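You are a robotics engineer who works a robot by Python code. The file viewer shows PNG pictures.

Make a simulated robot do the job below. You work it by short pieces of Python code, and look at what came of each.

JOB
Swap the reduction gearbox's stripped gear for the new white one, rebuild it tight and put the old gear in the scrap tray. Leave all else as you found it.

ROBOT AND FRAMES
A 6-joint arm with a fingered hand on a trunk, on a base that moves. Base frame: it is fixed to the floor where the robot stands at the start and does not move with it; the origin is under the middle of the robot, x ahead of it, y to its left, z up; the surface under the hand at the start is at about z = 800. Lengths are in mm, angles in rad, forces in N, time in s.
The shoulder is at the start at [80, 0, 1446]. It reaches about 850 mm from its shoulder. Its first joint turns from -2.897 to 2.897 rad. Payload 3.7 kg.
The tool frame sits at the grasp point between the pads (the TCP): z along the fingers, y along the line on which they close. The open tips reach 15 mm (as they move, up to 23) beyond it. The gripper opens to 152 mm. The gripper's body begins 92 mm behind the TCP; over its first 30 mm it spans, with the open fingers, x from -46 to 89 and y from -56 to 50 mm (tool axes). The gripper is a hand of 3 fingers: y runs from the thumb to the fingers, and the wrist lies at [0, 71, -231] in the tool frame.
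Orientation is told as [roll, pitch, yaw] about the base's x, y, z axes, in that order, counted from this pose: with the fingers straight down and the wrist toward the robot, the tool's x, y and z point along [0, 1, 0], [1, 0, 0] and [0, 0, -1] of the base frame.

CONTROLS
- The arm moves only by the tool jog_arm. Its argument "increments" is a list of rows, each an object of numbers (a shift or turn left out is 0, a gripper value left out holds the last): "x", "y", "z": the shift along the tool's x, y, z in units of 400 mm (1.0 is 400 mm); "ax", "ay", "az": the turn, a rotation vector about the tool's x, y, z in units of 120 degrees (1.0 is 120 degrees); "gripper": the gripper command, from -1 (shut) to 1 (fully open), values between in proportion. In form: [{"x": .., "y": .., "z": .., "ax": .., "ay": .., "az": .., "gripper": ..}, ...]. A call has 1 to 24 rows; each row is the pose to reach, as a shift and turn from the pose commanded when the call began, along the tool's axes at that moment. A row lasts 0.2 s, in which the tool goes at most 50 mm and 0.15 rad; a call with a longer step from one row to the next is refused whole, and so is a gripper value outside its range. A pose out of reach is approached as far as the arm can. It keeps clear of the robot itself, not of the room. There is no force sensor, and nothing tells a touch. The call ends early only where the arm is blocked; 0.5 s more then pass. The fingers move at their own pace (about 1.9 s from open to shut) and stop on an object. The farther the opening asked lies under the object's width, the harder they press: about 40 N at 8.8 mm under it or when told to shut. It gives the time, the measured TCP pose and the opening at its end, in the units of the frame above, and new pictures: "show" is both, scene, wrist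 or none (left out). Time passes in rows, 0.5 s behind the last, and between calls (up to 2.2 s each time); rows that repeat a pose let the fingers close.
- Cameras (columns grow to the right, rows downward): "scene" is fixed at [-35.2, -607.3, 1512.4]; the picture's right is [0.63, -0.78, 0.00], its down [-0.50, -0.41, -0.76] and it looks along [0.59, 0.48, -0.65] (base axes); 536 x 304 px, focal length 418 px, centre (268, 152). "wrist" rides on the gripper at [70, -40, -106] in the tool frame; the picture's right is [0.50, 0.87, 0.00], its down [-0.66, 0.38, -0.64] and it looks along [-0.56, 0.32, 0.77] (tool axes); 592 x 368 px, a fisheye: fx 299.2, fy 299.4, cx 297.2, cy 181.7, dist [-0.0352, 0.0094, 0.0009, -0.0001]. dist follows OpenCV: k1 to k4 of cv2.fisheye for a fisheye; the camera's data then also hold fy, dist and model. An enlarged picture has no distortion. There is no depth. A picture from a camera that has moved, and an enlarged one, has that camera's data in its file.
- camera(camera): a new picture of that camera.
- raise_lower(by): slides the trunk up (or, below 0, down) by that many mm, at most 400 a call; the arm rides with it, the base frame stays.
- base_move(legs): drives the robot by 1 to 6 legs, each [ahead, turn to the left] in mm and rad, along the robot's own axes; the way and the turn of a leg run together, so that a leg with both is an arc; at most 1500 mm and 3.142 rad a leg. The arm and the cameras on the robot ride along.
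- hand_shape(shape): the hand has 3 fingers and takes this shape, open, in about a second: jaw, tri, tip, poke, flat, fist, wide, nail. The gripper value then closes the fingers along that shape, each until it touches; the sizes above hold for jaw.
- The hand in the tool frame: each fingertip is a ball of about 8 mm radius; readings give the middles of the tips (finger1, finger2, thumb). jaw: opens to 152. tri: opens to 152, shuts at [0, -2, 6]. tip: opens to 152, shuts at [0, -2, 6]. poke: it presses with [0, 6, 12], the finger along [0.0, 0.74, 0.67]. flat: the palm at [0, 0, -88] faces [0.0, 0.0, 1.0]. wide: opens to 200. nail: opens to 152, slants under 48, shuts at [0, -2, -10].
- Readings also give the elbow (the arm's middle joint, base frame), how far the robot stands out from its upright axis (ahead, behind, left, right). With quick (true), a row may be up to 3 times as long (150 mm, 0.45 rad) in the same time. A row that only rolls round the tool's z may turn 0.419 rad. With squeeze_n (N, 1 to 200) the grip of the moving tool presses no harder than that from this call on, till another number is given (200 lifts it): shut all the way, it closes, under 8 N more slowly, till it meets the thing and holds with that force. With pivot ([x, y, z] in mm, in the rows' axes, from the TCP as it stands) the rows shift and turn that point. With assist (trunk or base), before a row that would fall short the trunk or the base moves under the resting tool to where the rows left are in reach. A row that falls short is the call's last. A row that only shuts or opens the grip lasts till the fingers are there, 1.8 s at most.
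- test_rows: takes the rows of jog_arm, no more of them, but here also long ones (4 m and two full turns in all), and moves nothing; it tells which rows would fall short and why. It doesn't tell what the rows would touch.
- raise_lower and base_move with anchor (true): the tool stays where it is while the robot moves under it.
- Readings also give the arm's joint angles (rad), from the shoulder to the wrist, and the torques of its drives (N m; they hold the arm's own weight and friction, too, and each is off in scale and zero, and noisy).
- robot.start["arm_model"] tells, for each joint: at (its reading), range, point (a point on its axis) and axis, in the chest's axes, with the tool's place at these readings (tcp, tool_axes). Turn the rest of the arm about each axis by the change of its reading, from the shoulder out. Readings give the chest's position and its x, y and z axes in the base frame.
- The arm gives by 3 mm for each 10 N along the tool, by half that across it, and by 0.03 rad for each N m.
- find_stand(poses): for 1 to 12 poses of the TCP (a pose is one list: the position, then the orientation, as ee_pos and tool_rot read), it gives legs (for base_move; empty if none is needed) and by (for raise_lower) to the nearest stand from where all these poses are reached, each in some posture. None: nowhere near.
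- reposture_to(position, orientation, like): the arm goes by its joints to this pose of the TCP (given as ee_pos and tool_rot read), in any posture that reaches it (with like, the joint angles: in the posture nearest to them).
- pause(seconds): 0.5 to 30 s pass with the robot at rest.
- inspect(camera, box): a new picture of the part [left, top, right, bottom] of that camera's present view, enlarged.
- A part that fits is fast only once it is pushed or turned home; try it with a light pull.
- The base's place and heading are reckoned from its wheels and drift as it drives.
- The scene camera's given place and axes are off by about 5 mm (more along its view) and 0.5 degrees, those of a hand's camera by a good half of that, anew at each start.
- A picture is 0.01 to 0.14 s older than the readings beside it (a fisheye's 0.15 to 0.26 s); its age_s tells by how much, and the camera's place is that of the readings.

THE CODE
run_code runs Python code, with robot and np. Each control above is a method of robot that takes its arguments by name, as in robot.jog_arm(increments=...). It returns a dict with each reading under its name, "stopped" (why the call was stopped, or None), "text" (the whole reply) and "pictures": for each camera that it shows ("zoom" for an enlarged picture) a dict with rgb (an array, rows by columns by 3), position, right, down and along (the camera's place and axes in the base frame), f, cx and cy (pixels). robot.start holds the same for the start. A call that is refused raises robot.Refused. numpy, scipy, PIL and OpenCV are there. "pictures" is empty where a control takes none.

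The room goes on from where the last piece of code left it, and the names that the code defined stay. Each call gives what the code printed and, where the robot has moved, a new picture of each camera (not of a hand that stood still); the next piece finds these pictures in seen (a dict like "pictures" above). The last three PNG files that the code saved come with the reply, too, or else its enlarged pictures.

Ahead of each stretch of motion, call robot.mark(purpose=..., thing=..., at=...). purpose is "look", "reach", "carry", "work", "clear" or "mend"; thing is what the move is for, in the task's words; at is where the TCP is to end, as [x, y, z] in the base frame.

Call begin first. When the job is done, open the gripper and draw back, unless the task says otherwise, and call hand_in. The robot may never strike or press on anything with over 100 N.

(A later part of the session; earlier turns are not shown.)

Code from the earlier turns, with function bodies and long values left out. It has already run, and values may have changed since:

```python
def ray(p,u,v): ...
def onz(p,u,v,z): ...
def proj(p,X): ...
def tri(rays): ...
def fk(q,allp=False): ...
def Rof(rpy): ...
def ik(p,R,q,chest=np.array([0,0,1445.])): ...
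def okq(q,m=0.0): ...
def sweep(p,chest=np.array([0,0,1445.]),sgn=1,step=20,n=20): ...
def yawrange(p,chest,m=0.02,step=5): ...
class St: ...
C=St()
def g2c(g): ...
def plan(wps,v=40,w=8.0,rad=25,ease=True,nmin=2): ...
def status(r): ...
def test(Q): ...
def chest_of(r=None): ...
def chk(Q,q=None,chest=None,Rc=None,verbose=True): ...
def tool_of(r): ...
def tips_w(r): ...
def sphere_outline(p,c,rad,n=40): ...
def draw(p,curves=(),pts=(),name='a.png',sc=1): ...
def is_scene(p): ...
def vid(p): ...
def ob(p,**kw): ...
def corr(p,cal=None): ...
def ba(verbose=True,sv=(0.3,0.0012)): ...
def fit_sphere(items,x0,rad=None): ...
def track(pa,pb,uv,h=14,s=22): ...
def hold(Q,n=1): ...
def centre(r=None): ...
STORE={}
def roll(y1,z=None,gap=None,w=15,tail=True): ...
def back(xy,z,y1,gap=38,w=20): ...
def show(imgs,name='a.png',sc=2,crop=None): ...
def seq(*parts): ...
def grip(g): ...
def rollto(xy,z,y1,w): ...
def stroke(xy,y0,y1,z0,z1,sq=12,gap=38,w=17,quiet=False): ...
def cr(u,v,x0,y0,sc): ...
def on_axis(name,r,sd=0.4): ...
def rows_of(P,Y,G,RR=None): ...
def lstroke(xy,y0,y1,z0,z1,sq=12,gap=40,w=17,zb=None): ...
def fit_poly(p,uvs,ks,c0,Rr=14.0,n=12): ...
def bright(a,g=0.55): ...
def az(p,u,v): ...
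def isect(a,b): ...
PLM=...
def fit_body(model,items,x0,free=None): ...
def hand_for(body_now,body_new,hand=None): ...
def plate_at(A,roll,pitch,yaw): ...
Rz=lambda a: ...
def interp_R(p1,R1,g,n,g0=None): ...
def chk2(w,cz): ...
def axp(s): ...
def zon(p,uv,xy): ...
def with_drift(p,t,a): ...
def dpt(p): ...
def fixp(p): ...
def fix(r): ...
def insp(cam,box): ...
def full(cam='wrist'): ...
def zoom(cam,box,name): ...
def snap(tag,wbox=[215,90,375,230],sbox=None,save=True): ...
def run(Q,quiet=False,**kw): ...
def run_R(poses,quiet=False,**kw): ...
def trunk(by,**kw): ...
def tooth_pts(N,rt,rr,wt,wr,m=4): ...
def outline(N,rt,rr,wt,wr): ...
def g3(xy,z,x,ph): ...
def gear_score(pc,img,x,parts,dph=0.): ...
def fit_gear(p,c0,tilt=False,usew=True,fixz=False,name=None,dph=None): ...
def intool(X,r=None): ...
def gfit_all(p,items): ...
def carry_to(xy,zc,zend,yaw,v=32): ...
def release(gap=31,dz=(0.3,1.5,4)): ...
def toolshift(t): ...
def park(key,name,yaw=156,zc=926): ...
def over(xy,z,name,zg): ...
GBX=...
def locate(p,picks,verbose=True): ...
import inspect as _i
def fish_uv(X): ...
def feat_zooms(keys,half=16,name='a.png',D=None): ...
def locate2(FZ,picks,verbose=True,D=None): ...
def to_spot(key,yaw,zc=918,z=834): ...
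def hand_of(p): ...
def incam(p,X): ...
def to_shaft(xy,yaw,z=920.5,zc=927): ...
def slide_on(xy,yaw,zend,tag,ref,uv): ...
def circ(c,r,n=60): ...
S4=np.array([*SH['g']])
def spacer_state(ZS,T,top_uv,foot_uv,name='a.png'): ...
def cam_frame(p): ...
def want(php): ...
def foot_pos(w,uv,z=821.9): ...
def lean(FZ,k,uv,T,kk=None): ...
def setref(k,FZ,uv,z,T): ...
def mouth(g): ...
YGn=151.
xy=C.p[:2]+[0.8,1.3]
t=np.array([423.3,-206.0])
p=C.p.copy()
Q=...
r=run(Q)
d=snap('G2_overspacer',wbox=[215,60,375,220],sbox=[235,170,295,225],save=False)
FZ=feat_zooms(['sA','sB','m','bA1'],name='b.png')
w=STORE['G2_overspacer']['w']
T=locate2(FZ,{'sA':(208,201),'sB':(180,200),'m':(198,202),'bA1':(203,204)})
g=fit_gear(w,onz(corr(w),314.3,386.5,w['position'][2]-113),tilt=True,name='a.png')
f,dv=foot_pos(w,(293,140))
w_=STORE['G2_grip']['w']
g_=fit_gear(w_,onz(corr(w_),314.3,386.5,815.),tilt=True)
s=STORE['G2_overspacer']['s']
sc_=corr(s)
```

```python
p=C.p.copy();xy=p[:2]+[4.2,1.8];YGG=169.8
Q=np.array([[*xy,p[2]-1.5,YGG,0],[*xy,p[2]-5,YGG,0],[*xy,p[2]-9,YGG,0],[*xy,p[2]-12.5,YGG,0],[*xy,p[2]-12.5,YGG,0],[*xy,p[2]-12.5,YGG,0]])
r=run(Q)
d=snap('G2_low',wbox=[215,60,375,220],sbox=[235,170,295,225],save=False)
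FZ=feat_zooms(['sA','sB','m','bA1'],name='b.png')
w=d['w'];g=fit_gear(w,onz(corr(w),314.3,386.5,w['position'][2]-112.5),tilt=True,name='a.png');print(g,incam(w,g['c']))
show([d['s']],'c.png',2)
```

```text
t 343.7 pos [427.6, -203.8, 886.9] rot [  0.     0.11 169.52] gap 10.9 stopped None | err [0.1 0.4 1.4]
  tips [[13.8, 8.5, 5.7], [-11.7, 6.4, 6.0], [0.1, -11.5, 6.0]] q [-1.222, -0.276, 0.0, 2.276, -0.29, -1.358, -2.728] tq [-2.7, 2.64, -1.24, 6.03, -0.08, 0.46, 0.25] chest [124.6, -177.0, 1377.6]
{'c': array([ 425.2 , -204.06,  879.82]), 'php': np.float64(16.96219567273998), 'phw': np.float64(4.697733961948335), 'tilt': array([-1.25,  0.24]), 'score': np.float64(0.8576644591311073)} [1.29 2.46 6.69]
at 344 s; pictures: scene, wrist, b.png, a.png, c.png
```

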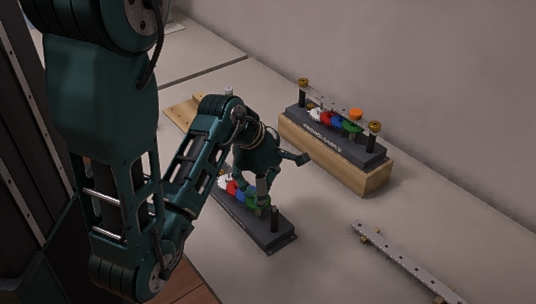

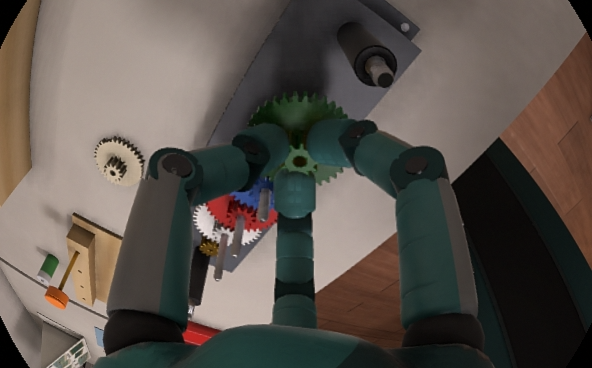

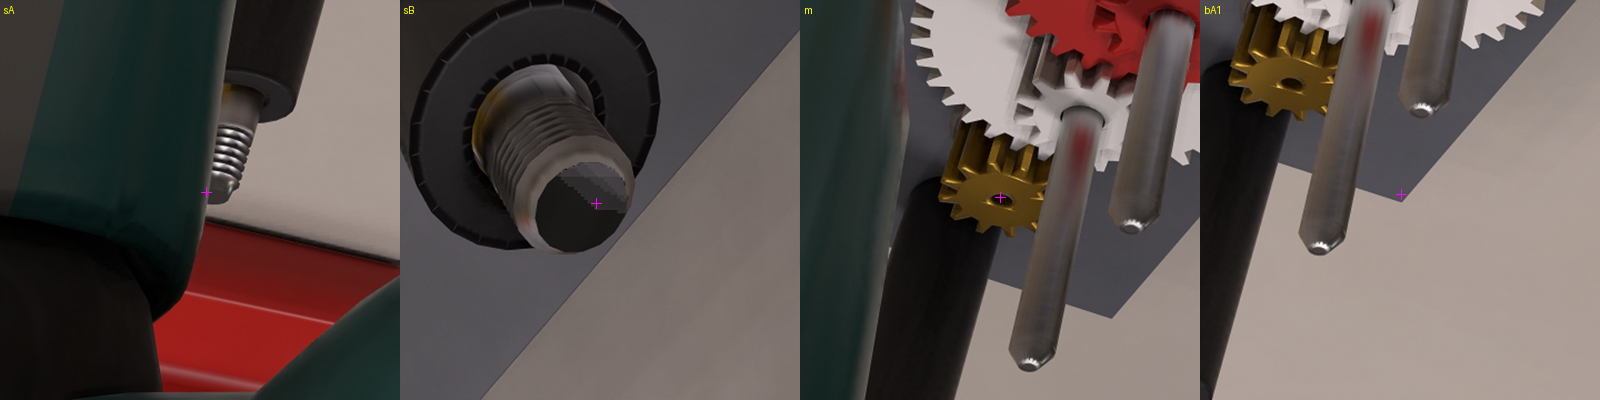

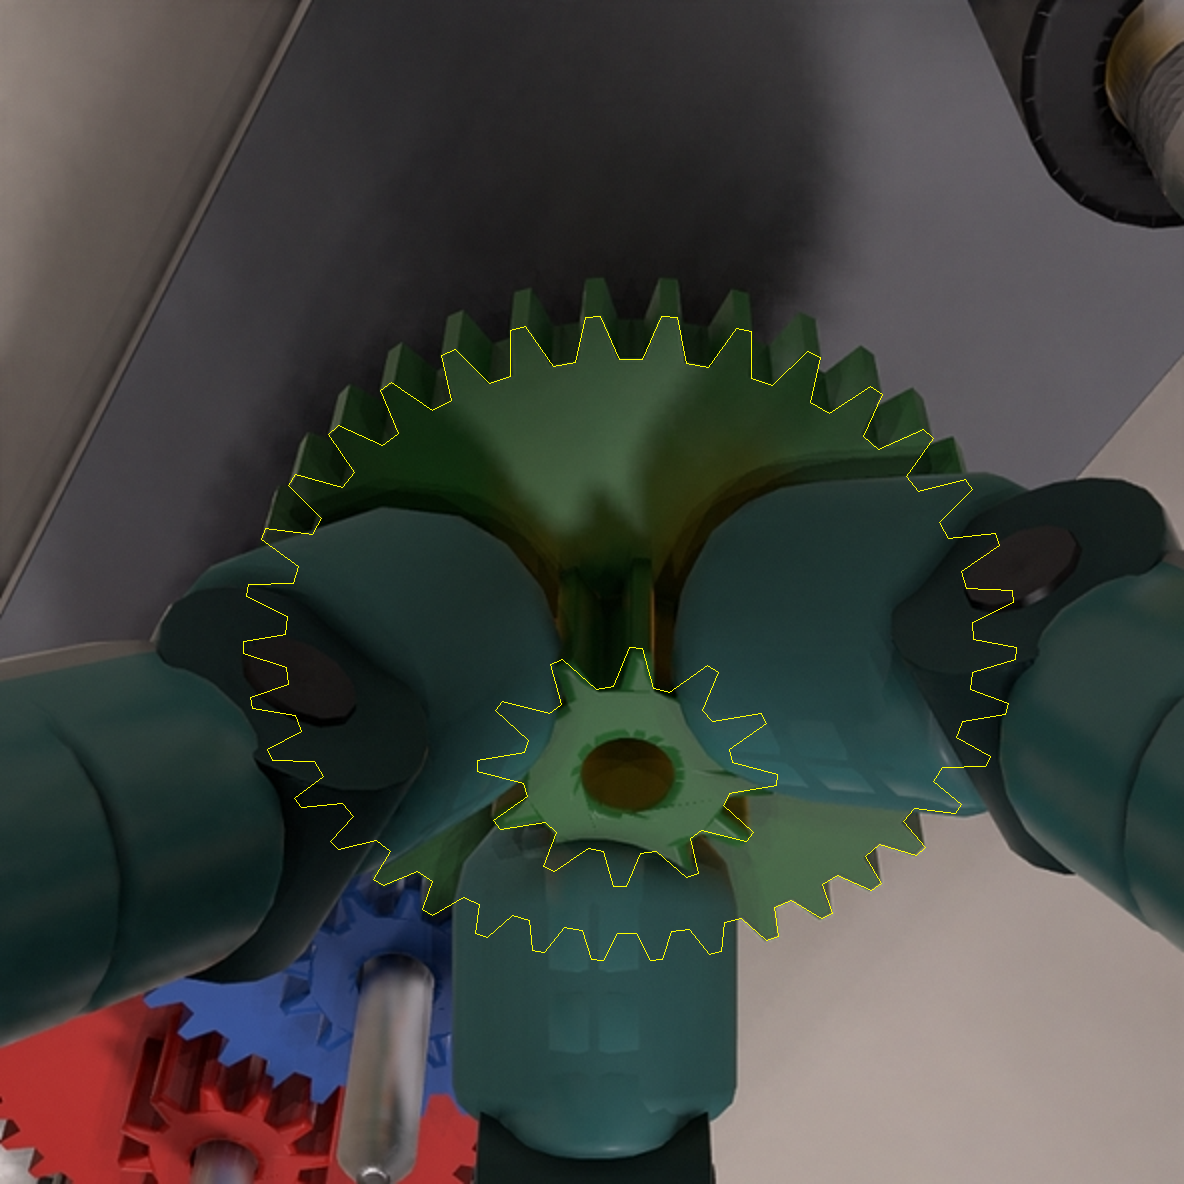

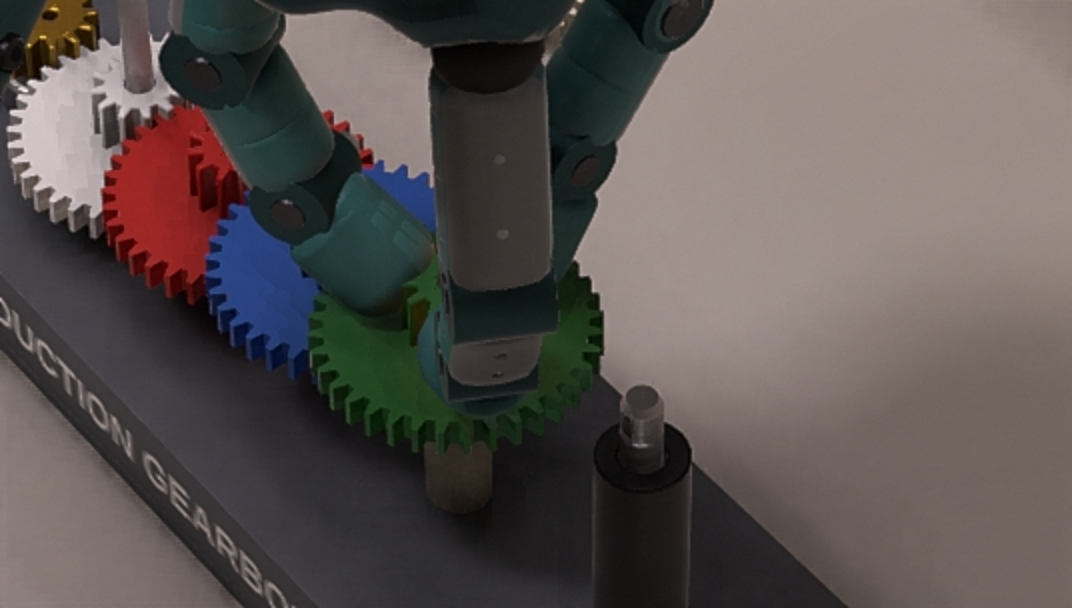

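```python
FZ['t1']=FZ['m'];FZ['t2']=FZ['m']
T=locate2(FZ,{'sA':(213,195),'sB':(181,207),'m':(201,201),'bA1':(202,202)})
print('t1',lean(FZ,'t1',(228,366),T),'t2',lean(FZ,'t2',(332,229),T))
print('top-nominal',g['c']-T([GBX['sp4']])[0],'mouth',mouth(g)-T([GBX['sp4']])[0])
```

```text
shift [-0.42  1.15 -0.35] rot [ 0.31 -0.13  0.24] res px [-3.4  1.4 -0.1  0.3  2.6  0.7  1.6 -3.8]
t1 [-1.11  1.08  0.  ] t2 [0.13 2.64 0.  ]
top-nominal [ 0.54 -0.31 20.54] mouth [ 0.47 -0.68  3.54]
at 344 s; pictures: none, as the robot has not moved
```

```python
p=C.p.copy();xy=p[:2]+[-0.6,-0.2];z=p[2]-3.3
r=run(np.array([[*xy,z+1.2,YGG,0],[*xy,z,YGG,0],[*xy,z,YGG,0]]))
d=snap('G2_set',wbox=[215,60,375,220],save=False)
robot.mark(purpose='clear',thing='green gear',at=[*xy,915])
r=run(np.array([[*xy,z,YGG,19],[*xy,z+0.3,YGG,24],[*xy,z+1.5,YGG,28],[*xy,z+7,YGG,29],[*xy,z+18,YGG,29],[*xy,z+30,YGG,29],[*xy,z+33,YGG,29]]))
d=snap('G2_rel',wbox=[215,60,375,220],sbox=[215,155,295,225],save=False)
FZ=feat_zooms(['sA','sB','m','bA1'],name='b.png')
show([STORE['G2_set']['w'],d['w']],'a.png',1.5);show([d['s']],'c.png',3)
```

```text
t 344.8 pos [426.5, -204.9, 884.9] rot [  0.     0.23 169.52] gap 10.9 stopped None | err [-0.4 -0.5  2.7]
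  tips [[13.8, 8.5, 5.7], [-11.7, 6.4, 6.0], [0.1, -11.5, 6.0]] q [-1.218, -0.281, 0.0, 2.269, -0.29, -1.344, -2.726] tq [-2.69, 2.33, -0.9, 5.49, -0.01, 0.23, 0.24] chest [124.4, -177.1, 1377.6]
t 347.3 pos [426.2, -204.8, 917.0] rot [  0.     0.23 169.52] gap 28.6 stopped None | err [-0.7 -0.4  1.8]
  tips [[20.3, 10.4, 6.9], [-19.5, 11.2, 6.7], [-0.6, -23.1, 6.4]] q [-1.223, -0.244, 0.0, 2.372, -0.286, -1.482, -2.763] tq [-3.01, 4.33, -1.42, 5.38, -0.14, 0.35, 0.28] chest [124.6, -177.0, 1377.6]
at 347 s; pictures: scene, wrist, b.png, a.png, c.png
```

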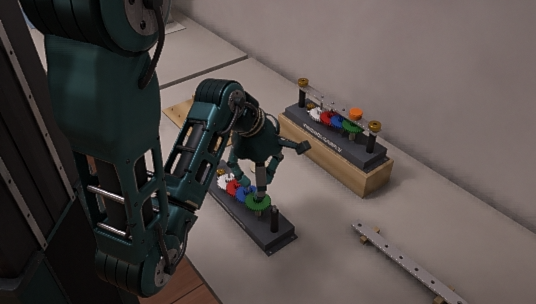

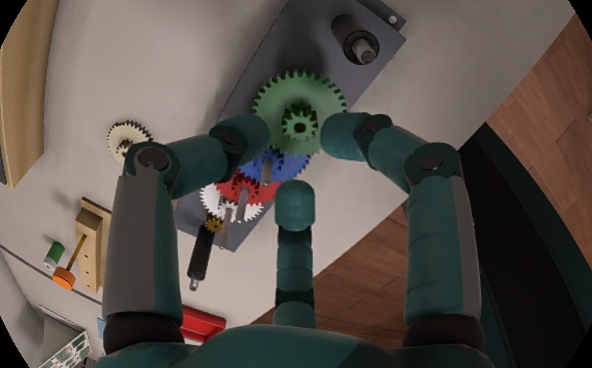

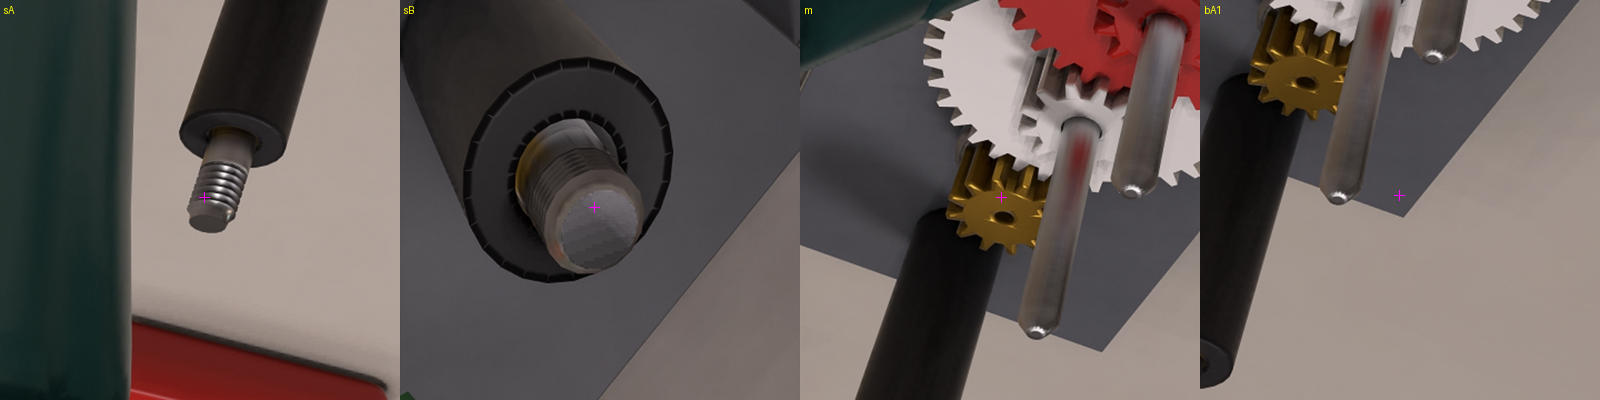

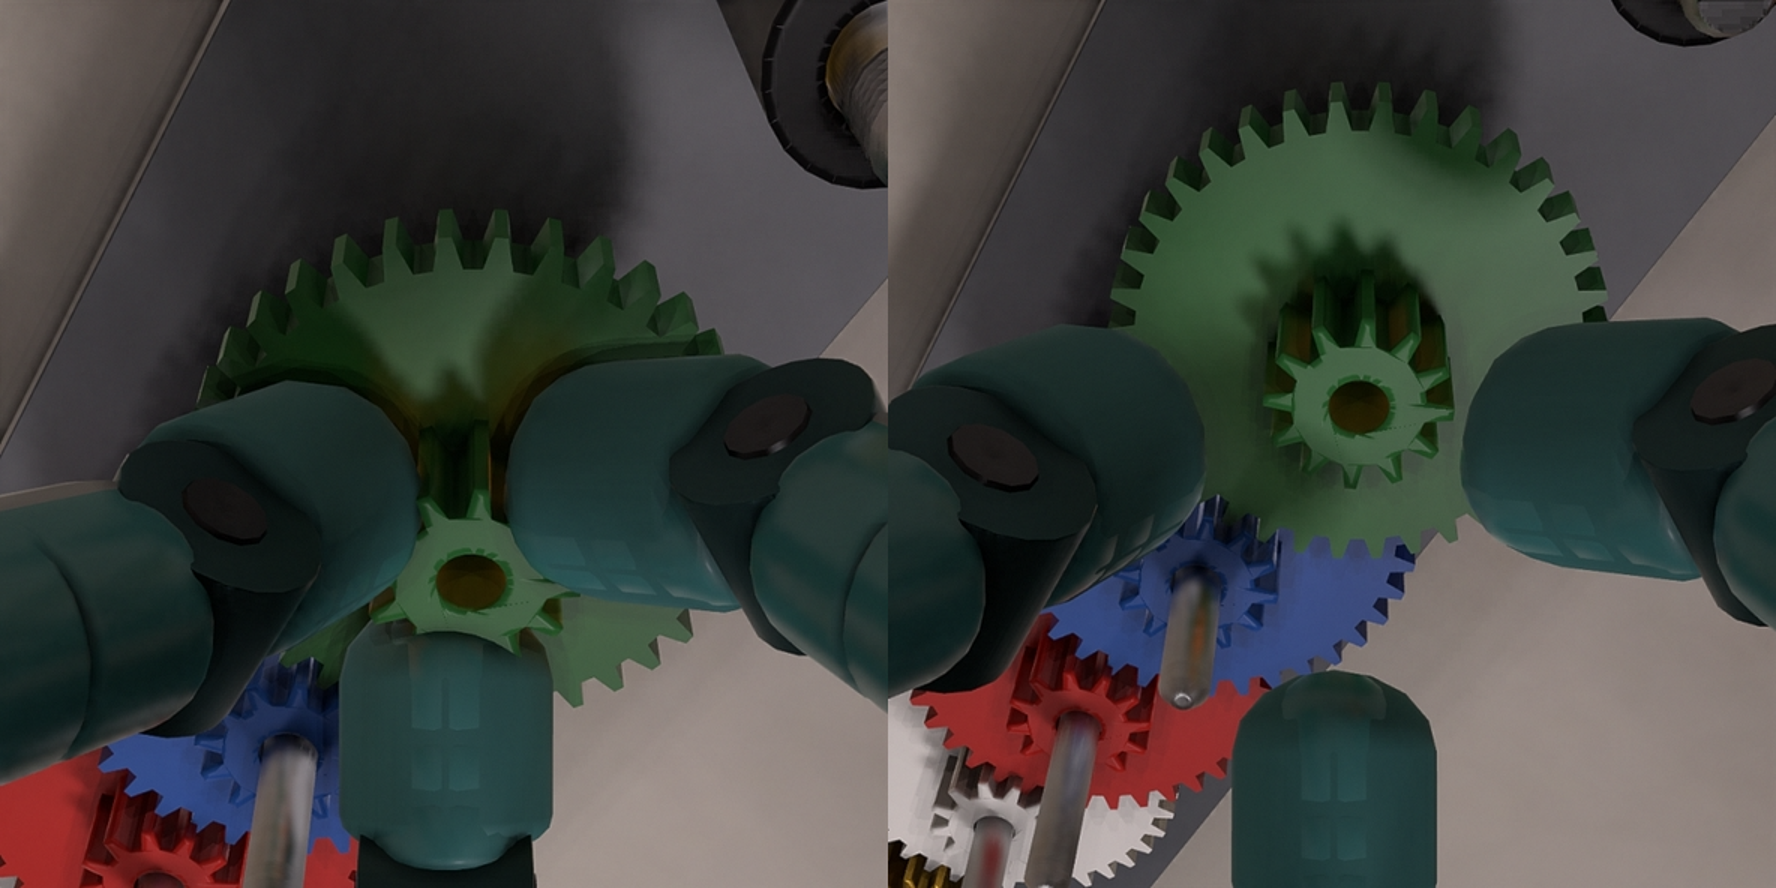

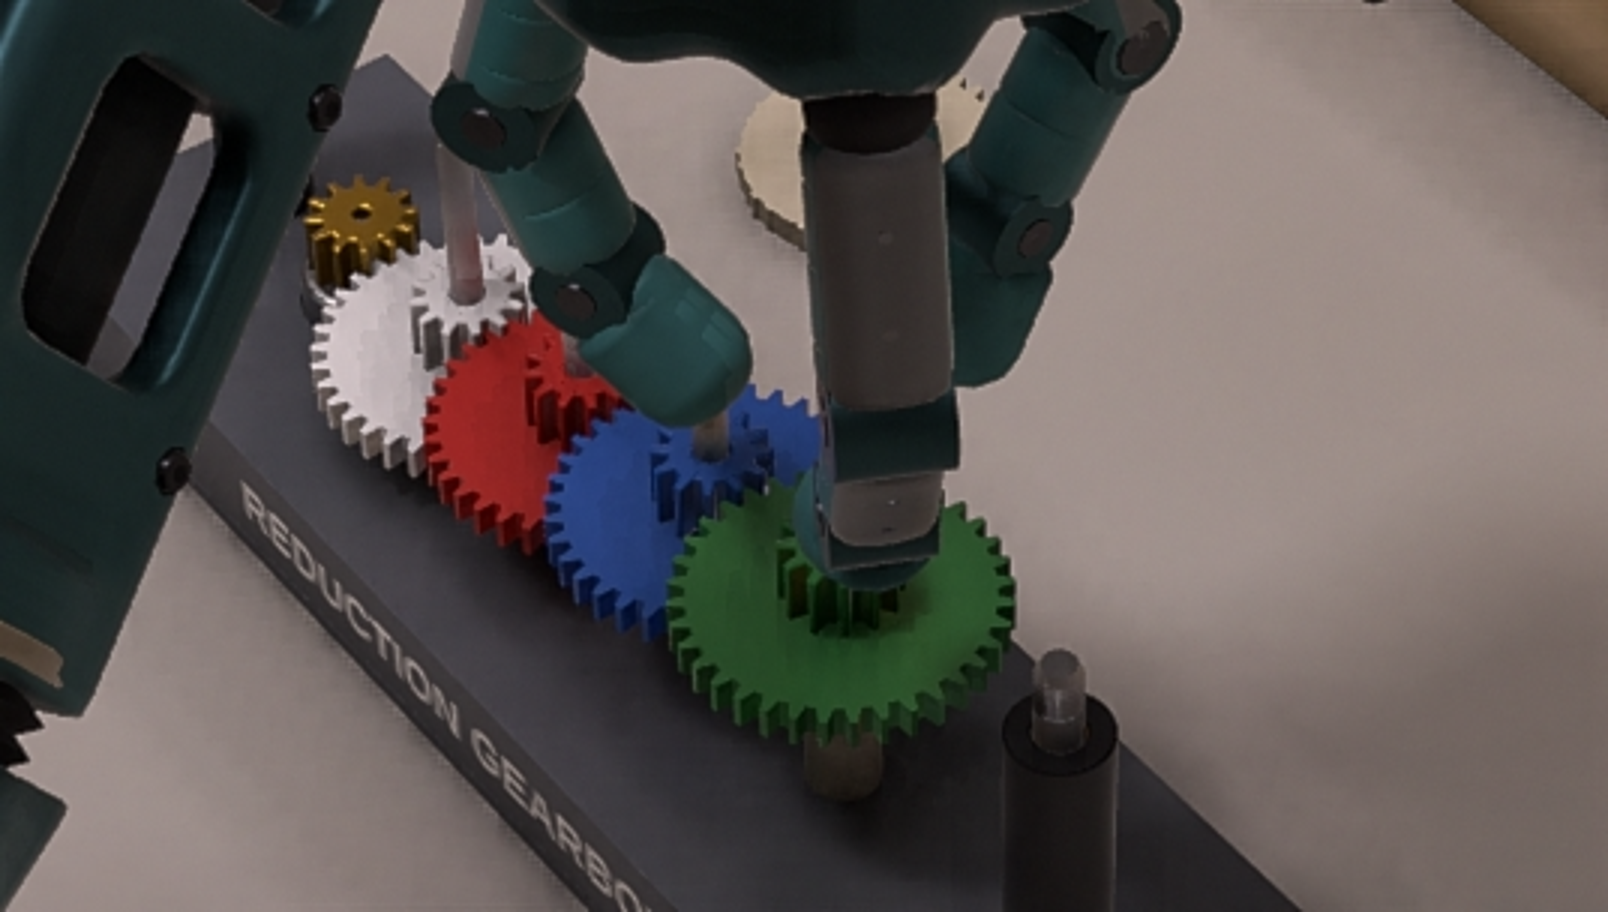

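```python
FZ['t1']=FZ['m'];FZ['t2']=FZ['m'];w=STORE['G2_rel']['w'];FZ['t3']=dict(w);FZ['t3']['s']=1.5
T=locate2(FZ,{'sA':(206,222),'sB':(198,229),'m':(204,217),'bA1':(204,217)})
print('t1',lean(FZ,'t1',(237,333),T),'t2',lean(FZ,'t2',(332,192),T),'t3',lean(FZ,'t3',(1183-888,700),T))
g=fit_gear(w,onz(corr(w),(1359-888)/1.5,406/1.5,T([[*S4,877.5]])[0][2]),tilt=True,name='a.png');print(g,g['c']-T([[*S4,877.5]])[0])
# bores of the pinions, for the lean of each shaft
GBX['pwm']=GBX['pw'];FZ['pw']=FZ['m'];FZ['pr']=FZ['m']
print('white bore',lean(FZ,'pw',(281,130),T),'red bore',lean(FZ,'pr',(364,24),T))
s=STORE['W_seated']['s'];s2=STORE['S_over']['s'];s3=STORE['R2_over']['s']
show([s,s3],'b.png',1.6);show([s2],'c.png',3)
```

```text
shift [-1.2  1.1  3.4] rot [0.23 0.17 0.3 ] res px [ 0.6  1.1  0.2  0.1 -0.5  1.3 -0.8 -3.6]
t1 [-1.73  0.69  0.  ] t2 [-0.16  2.09  0.  ] t3 [0.01 0.02 0.  ]
{'c': array([ 423.73, -204.93,  881.64]), 'php': np.float64(14.653297646961235), 'phw': np.float64(4.707421953291866), 'tilt': array([-0.8 , -0.46]), 'score': np.float64(1.3268844348740307)} [-0.29 -1.03  1.17]
white bore [-0.6   0.46  0.  ] red bore [0.48 0.31 0.  ]
at 347 s; pictures: a.png, b.png, c.png
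```

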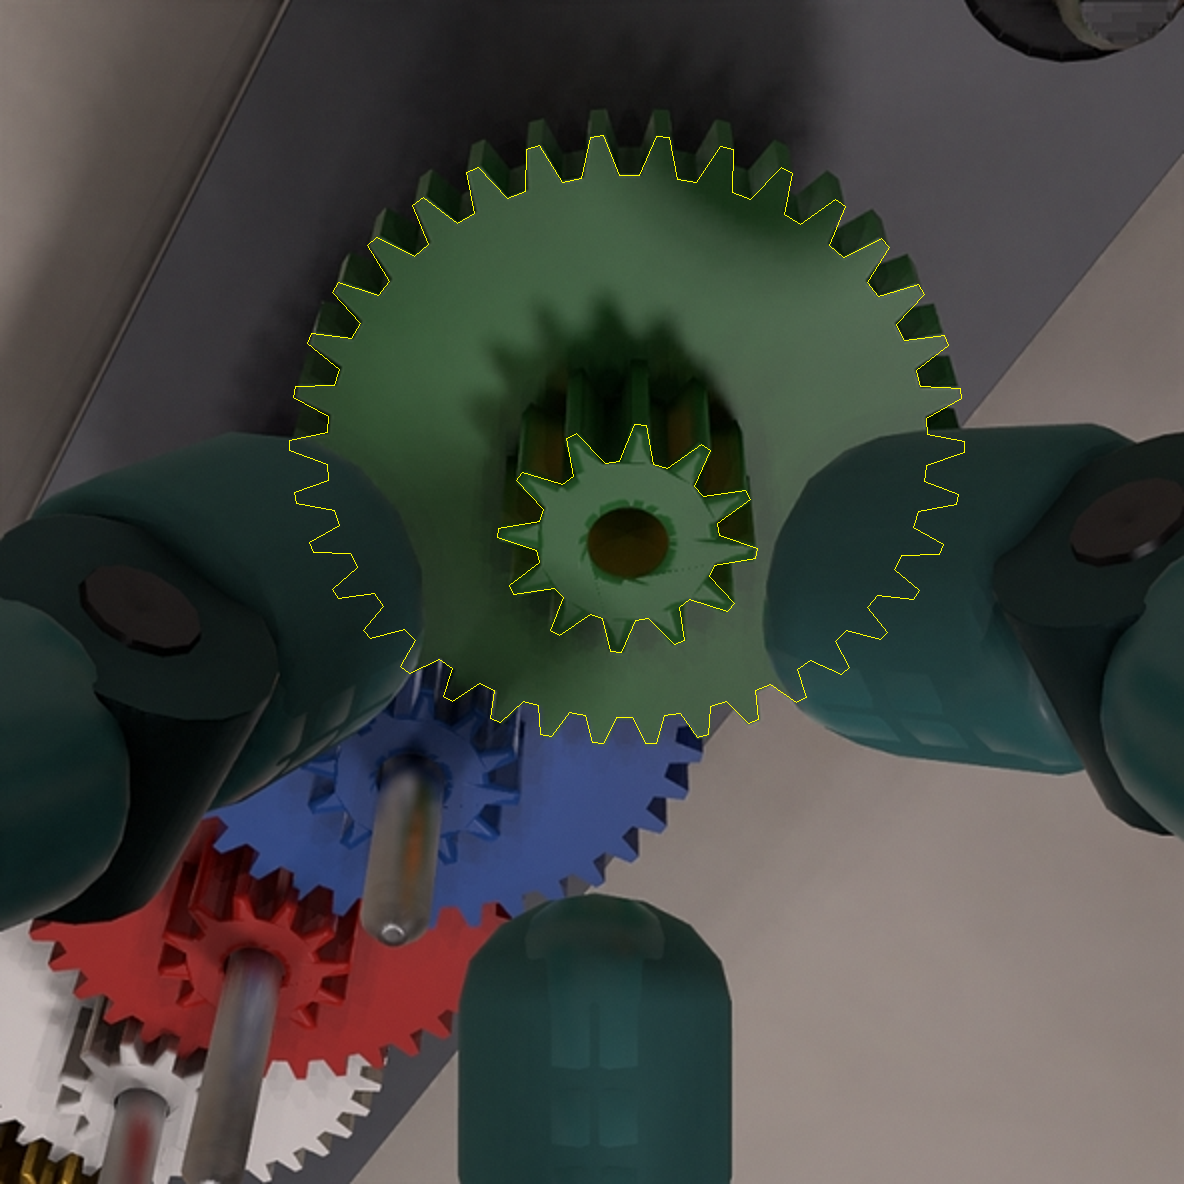

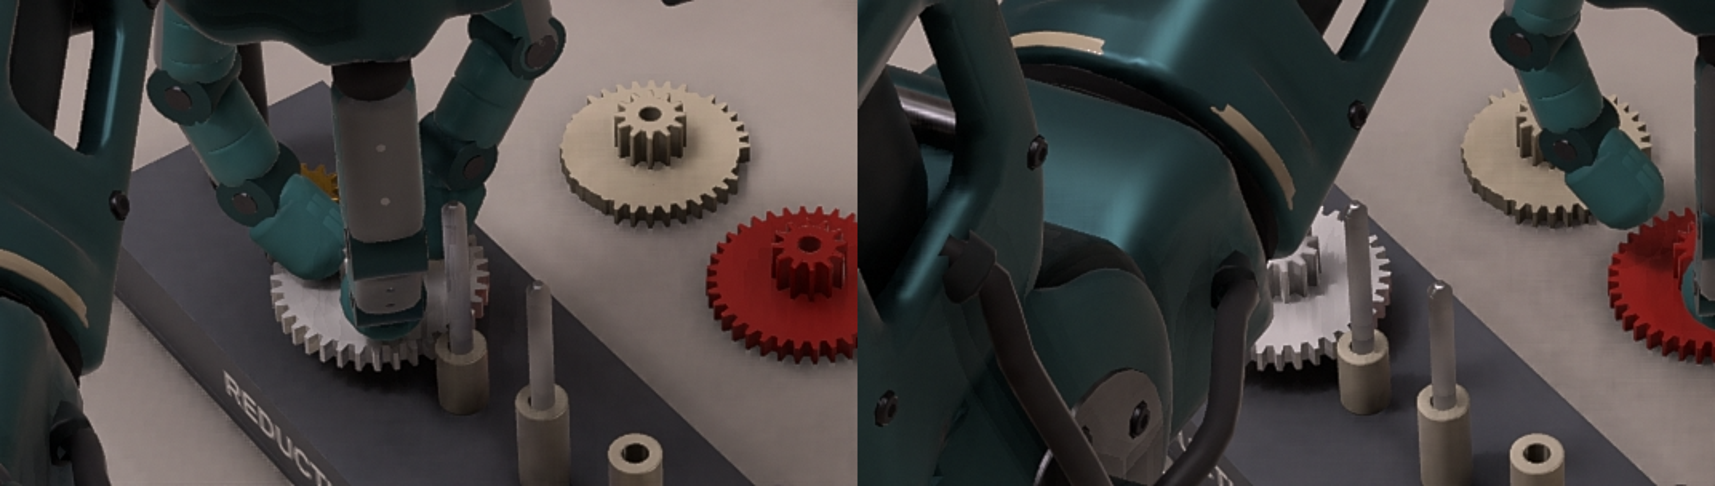

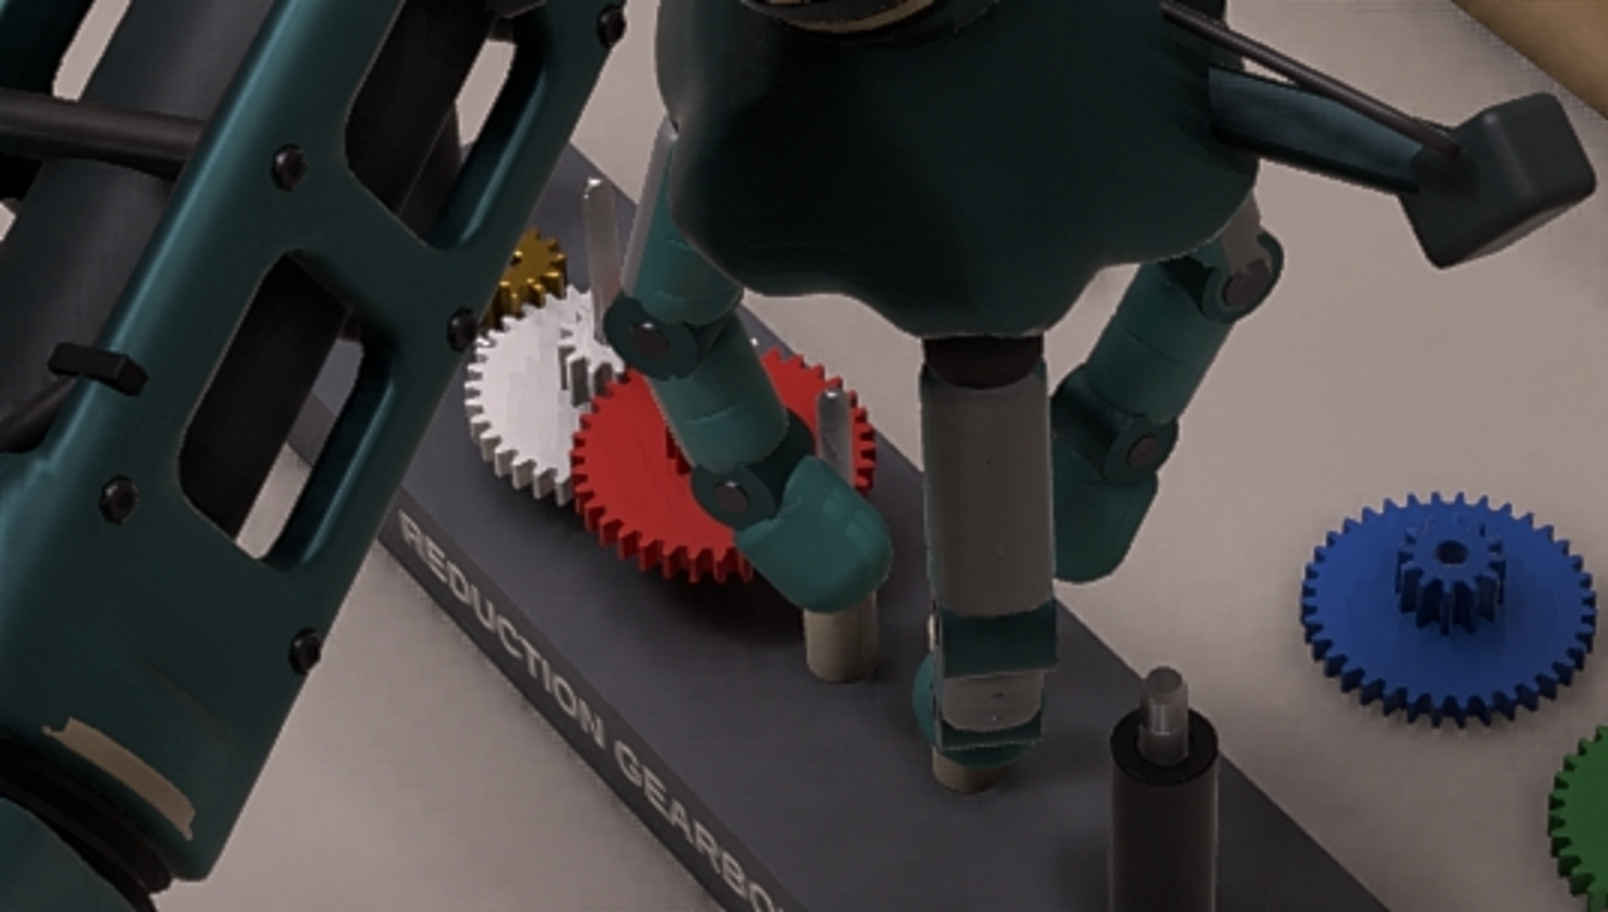

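```python
print(type(PLM), PLM if not isinstance(PLM,(tuple,list)) else [getattr(x,'shape',x) for x in PLM])
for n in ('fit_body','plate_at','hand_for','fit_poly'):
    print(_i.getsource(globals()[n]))
ks=['P_over','P_grip2','P_up2','P_up3','P_onH','P_released']
for k in ks:
    v=STORE[k];print(k,type(v),list(v.keys())[:6], v['r']['ee_pos'] if 'r' in v else '', v['r']['tool_rot'] if 'r' in v else '')
show([STORE[k]['w'] for k in ks[:3]],'a.png',1);show([STORE[k]['w'] for k in ks[3:]],'b.png',1)
z=insp('scene',[345,210,405,265]);show([z],'c.png',2)
```

```text
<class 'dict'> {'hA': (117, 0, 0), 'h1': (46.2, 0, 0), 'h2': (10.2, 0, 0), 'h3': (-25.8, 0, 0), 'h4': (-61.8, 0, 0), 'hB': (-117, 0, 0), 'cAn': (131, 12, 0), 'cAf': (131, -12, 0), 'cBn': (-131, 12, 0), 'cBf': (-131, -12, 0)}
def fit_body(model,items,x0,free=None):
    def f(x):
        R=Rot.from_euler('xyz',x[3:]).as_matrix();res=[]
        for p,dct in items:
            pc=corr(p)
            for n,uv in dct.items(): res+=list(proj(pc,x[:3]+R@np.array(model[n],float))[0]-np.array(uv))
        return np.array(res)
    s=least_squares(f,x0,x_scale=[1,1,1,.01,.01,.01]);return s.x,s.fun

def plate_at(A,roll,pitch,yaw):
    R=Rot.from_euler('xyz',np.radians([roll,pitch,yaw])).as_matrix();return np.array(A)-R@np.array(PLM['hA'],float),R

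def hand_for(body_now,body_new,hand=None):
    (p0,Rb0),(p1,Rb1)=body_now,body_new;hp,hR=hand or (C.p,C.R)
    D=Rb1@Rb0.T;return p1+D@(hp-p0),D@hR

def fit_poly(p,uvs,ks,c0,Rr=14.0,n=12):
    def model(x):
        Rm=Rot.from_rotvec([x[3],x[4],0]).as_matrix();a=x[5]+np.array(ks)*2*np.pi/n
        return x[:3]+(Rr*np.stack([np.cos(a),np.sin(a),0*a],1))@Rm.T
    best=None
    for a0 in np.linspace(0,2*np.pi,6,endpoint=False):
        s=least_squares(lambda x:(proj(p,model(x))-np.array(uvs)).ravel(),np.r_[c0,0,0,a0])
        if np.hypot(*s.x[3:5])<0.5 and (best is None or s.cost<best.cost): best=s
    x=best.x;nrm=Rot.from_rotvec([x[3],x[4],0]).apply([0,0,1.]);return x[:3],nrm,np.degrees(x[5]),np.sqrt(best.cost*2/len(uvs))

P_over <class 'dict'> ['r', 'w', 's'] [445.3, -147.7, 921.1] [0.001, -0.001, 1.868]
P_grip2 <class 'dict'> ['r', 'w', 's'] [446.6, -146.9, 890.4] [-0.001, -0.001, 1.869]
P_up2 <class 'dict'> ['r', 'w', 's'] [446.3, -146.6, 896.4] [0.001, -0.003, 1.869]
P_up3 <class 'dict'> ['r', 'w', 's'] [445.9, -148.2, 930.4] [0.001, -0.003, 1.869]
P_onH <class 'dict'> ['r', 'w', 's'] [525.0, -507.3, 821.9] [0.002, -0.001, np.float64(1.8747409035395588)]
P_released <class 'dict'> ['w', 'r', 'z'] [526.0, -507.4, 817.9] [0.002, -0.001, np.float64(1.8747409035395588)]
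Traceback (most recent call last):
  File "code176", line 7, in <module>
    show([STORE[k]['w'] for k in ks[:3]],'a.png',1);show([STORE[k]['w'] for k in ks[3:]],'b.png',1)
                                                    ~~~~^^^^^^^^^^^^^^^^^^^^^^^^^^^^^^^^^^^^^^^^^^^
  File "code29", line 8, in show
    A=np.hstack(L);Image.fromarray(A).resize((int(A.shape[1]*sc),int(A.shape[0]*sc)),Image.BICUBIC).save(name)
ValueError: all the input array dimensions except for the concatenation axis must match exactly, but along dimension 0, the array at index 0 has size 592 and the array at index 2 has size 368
at 347 s; pictures: a.png
```

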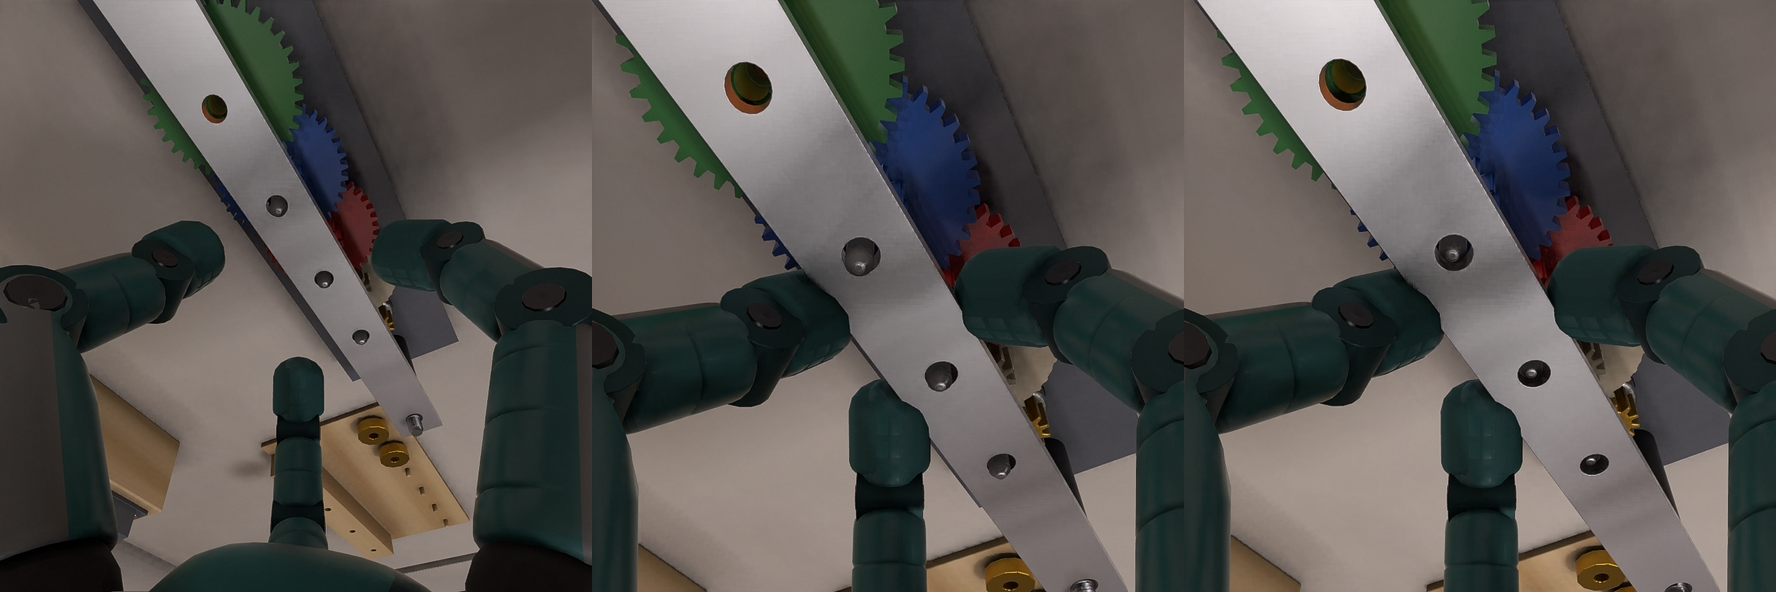

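```python
z=insp('scene',[345,210,405,265]);show([z],'c.png',2);ZH=z
for k in ('P_onH','P_up3','P_back','P_back2','P_back3','P_h4','P_released','A_overpeg','P_mid','P_overH'):
    v=STORE[k];print(k,{kk:(vv['rgb'].shape,vv['f']) for kk,vv in v.items() if isinstance(vv,dict) and 'rgb' in vv} if 'rgb' not in v else (v['rgb'].shape,v['f']))
show([STORE['P_up3']['w']],'a.png',2)
v=STORE['P_released']['z'];show([v],'b.png',2)
```

```text
P_onH {'w': ((592, 592, 3), 397.3), 's': ((304, 536, 3), 1282.4)}
P_up3 {'w': ((592, 592, 3), 582.7), 's': ((304, 536, 3), 1269.6)}
P_back {'w': ((592, 592, 3), 582.7), 's': ((304, 536, 3), 1269.6)}
P_back2 {'w': ((592, 592, 3), 582.7), 's': ((304, 536, 3), 1269.6)}
P_back3 {'w': ((592, 592, 3), 582.7), 's': ((304, 536, 3), 1269.6)}
P_h4 {'w': ((592, 592, 3), 1184.1)}
P_released {'w': ((368, 592, 3), 299.2), 'z': ((592, 592, 3), 582.7)}
A_overpeg {'w': ((592, 592, 3), 818.4), 's': ((304, 536, 3), 2115.9)}
P_mid {'w': ((368, 592, 3), 299.2)}
P_overH {'w': ((592, 592, 3), 397.3), 's': ((304, 536, 3), 1282.4)}
at 347 s; pictures: c.png, a.png, b.png
```

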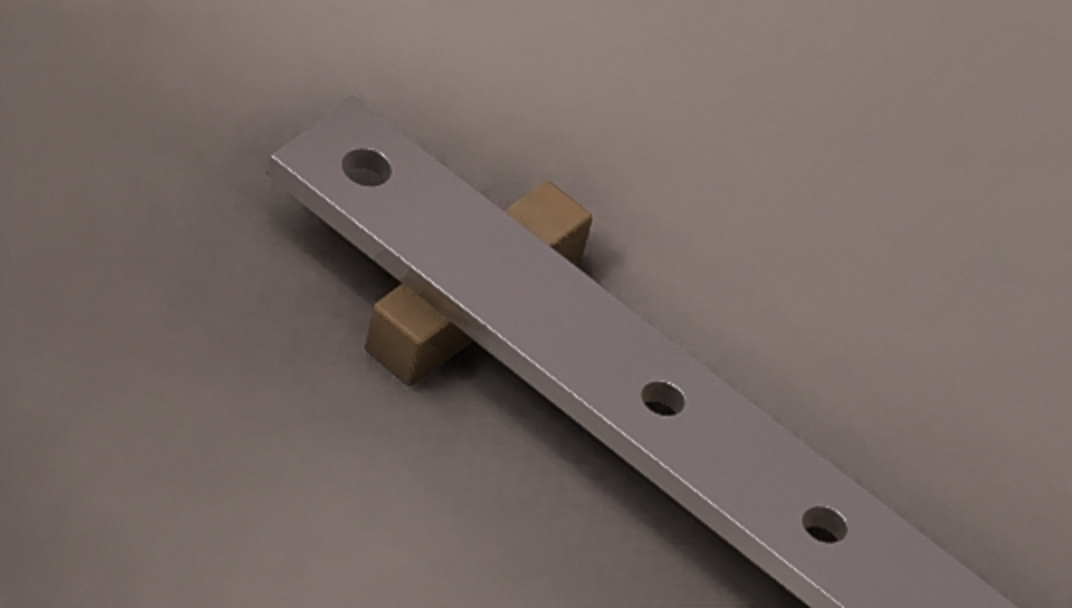

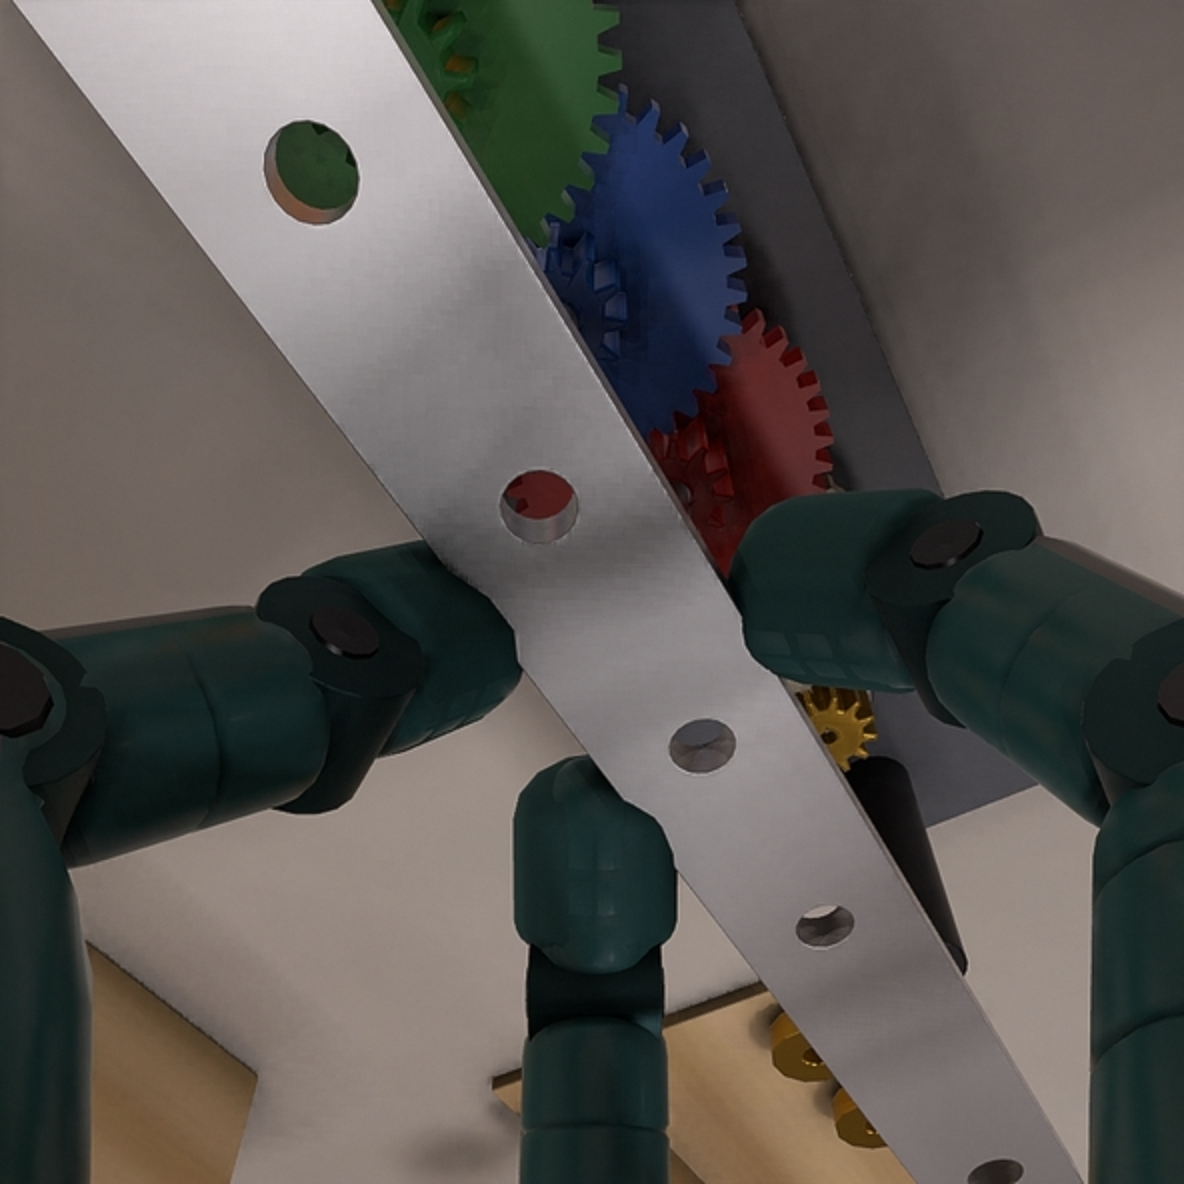

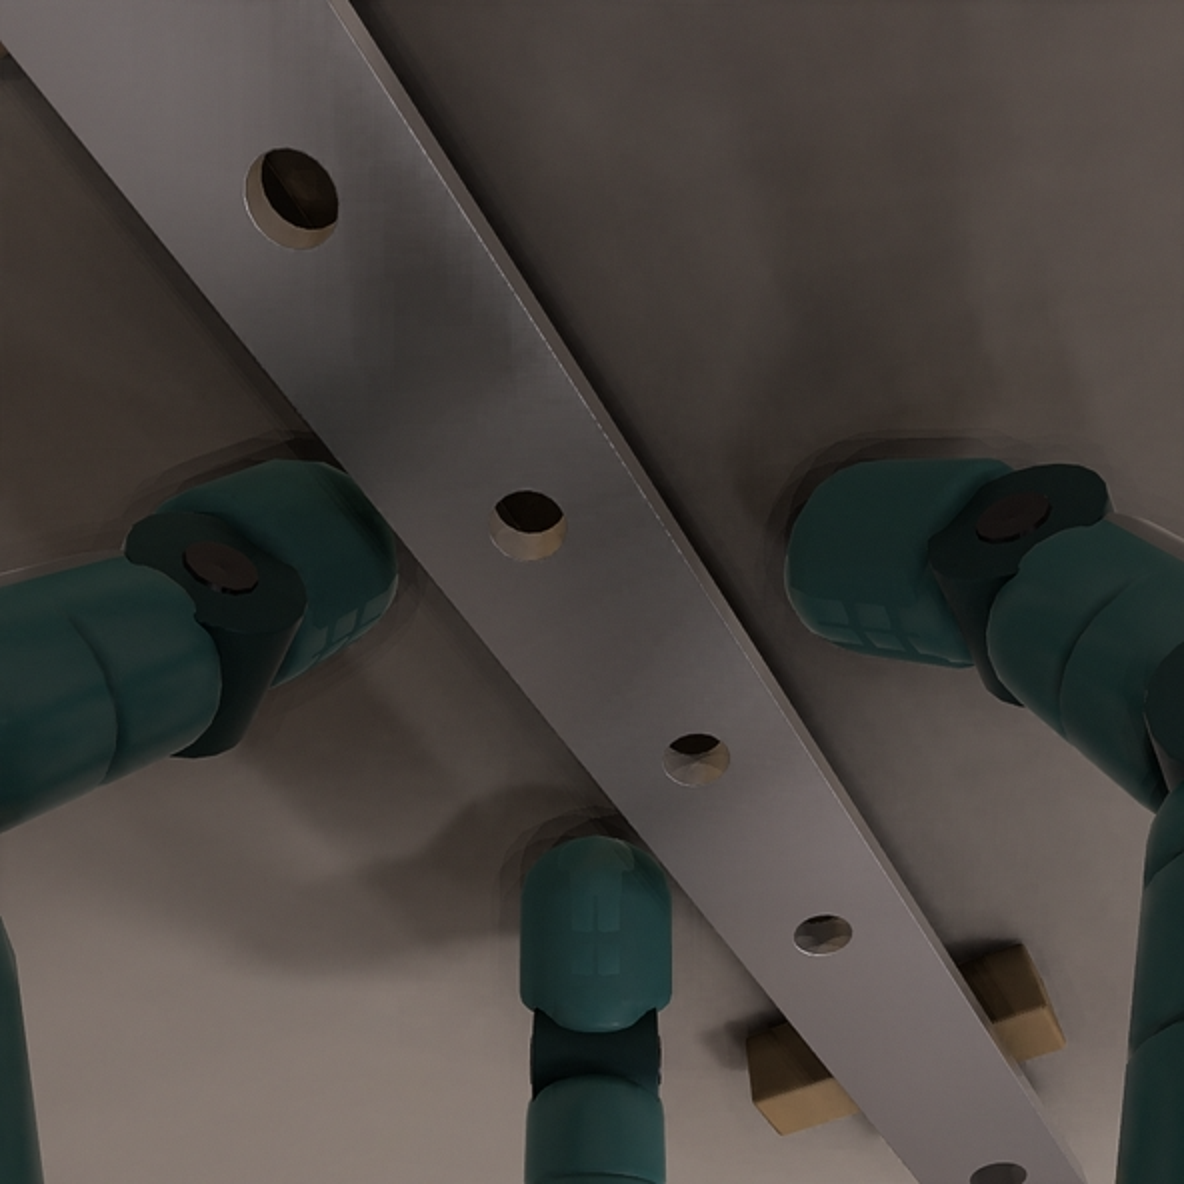

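```python
pc=corr(ZH)
def dia(pc,a,b,z,sc=2): return np.linalg.norm(onz(pc,a[0]/sc,a[1]/sc,z)-onz(pc,b[0]/sc,b[1]/sc,z))
print('hA',dia(pc,(342,165),(391.5,169),816),'h1',dia(pc,(641,396),(685,400),816),'h2',dia(pc,(802,522),(848,527),816))
p=corr(STORE['P_released']['z']);print('h3',dia(p,(489,525),(567,525),816),'h2',dia(p,(663,761),(730,759),816),'h4',dia(p,(244,190),(339,206),816))
p=corr(FZ['sB']);s_=FZ['sB']['s'];print('stud B',dia(p,(146,222),(244,205),894,s_),'post',dia(p,(64,185),(272,150),880.5,s_))
w=STORE['W_released']['w'];p=corr(w);print('bore',dia(p,(523,737),(612,737),853),'shaft',dia(p,(527,737),(609,737),853))
w=STORE['B3_seated']['w'];p=corr(w);print('tip flat',dia(p,(540,992),(566,992),889.7),'shoulder',dia(p,(533,992),(574,992),889.7),'shaft',dia(p,(507,960),(604,960),886))
```

```text
hA 9.483108428114305 h1 7.989861641376245 h2 8.102742969705298
h3 8.114683178282908 h2 8.124164492307541 h4 8.123075143108775
stud B 7.901879390250767 post 18.20887798507179
bore 6.31870977730438 shaft 5.821743656948691
tip flat 1.5968905615850157 shoulder 2.5181073224533863 shaft 6.11617977219568
at 347 s; pictures: none, as the robot has not moved
```

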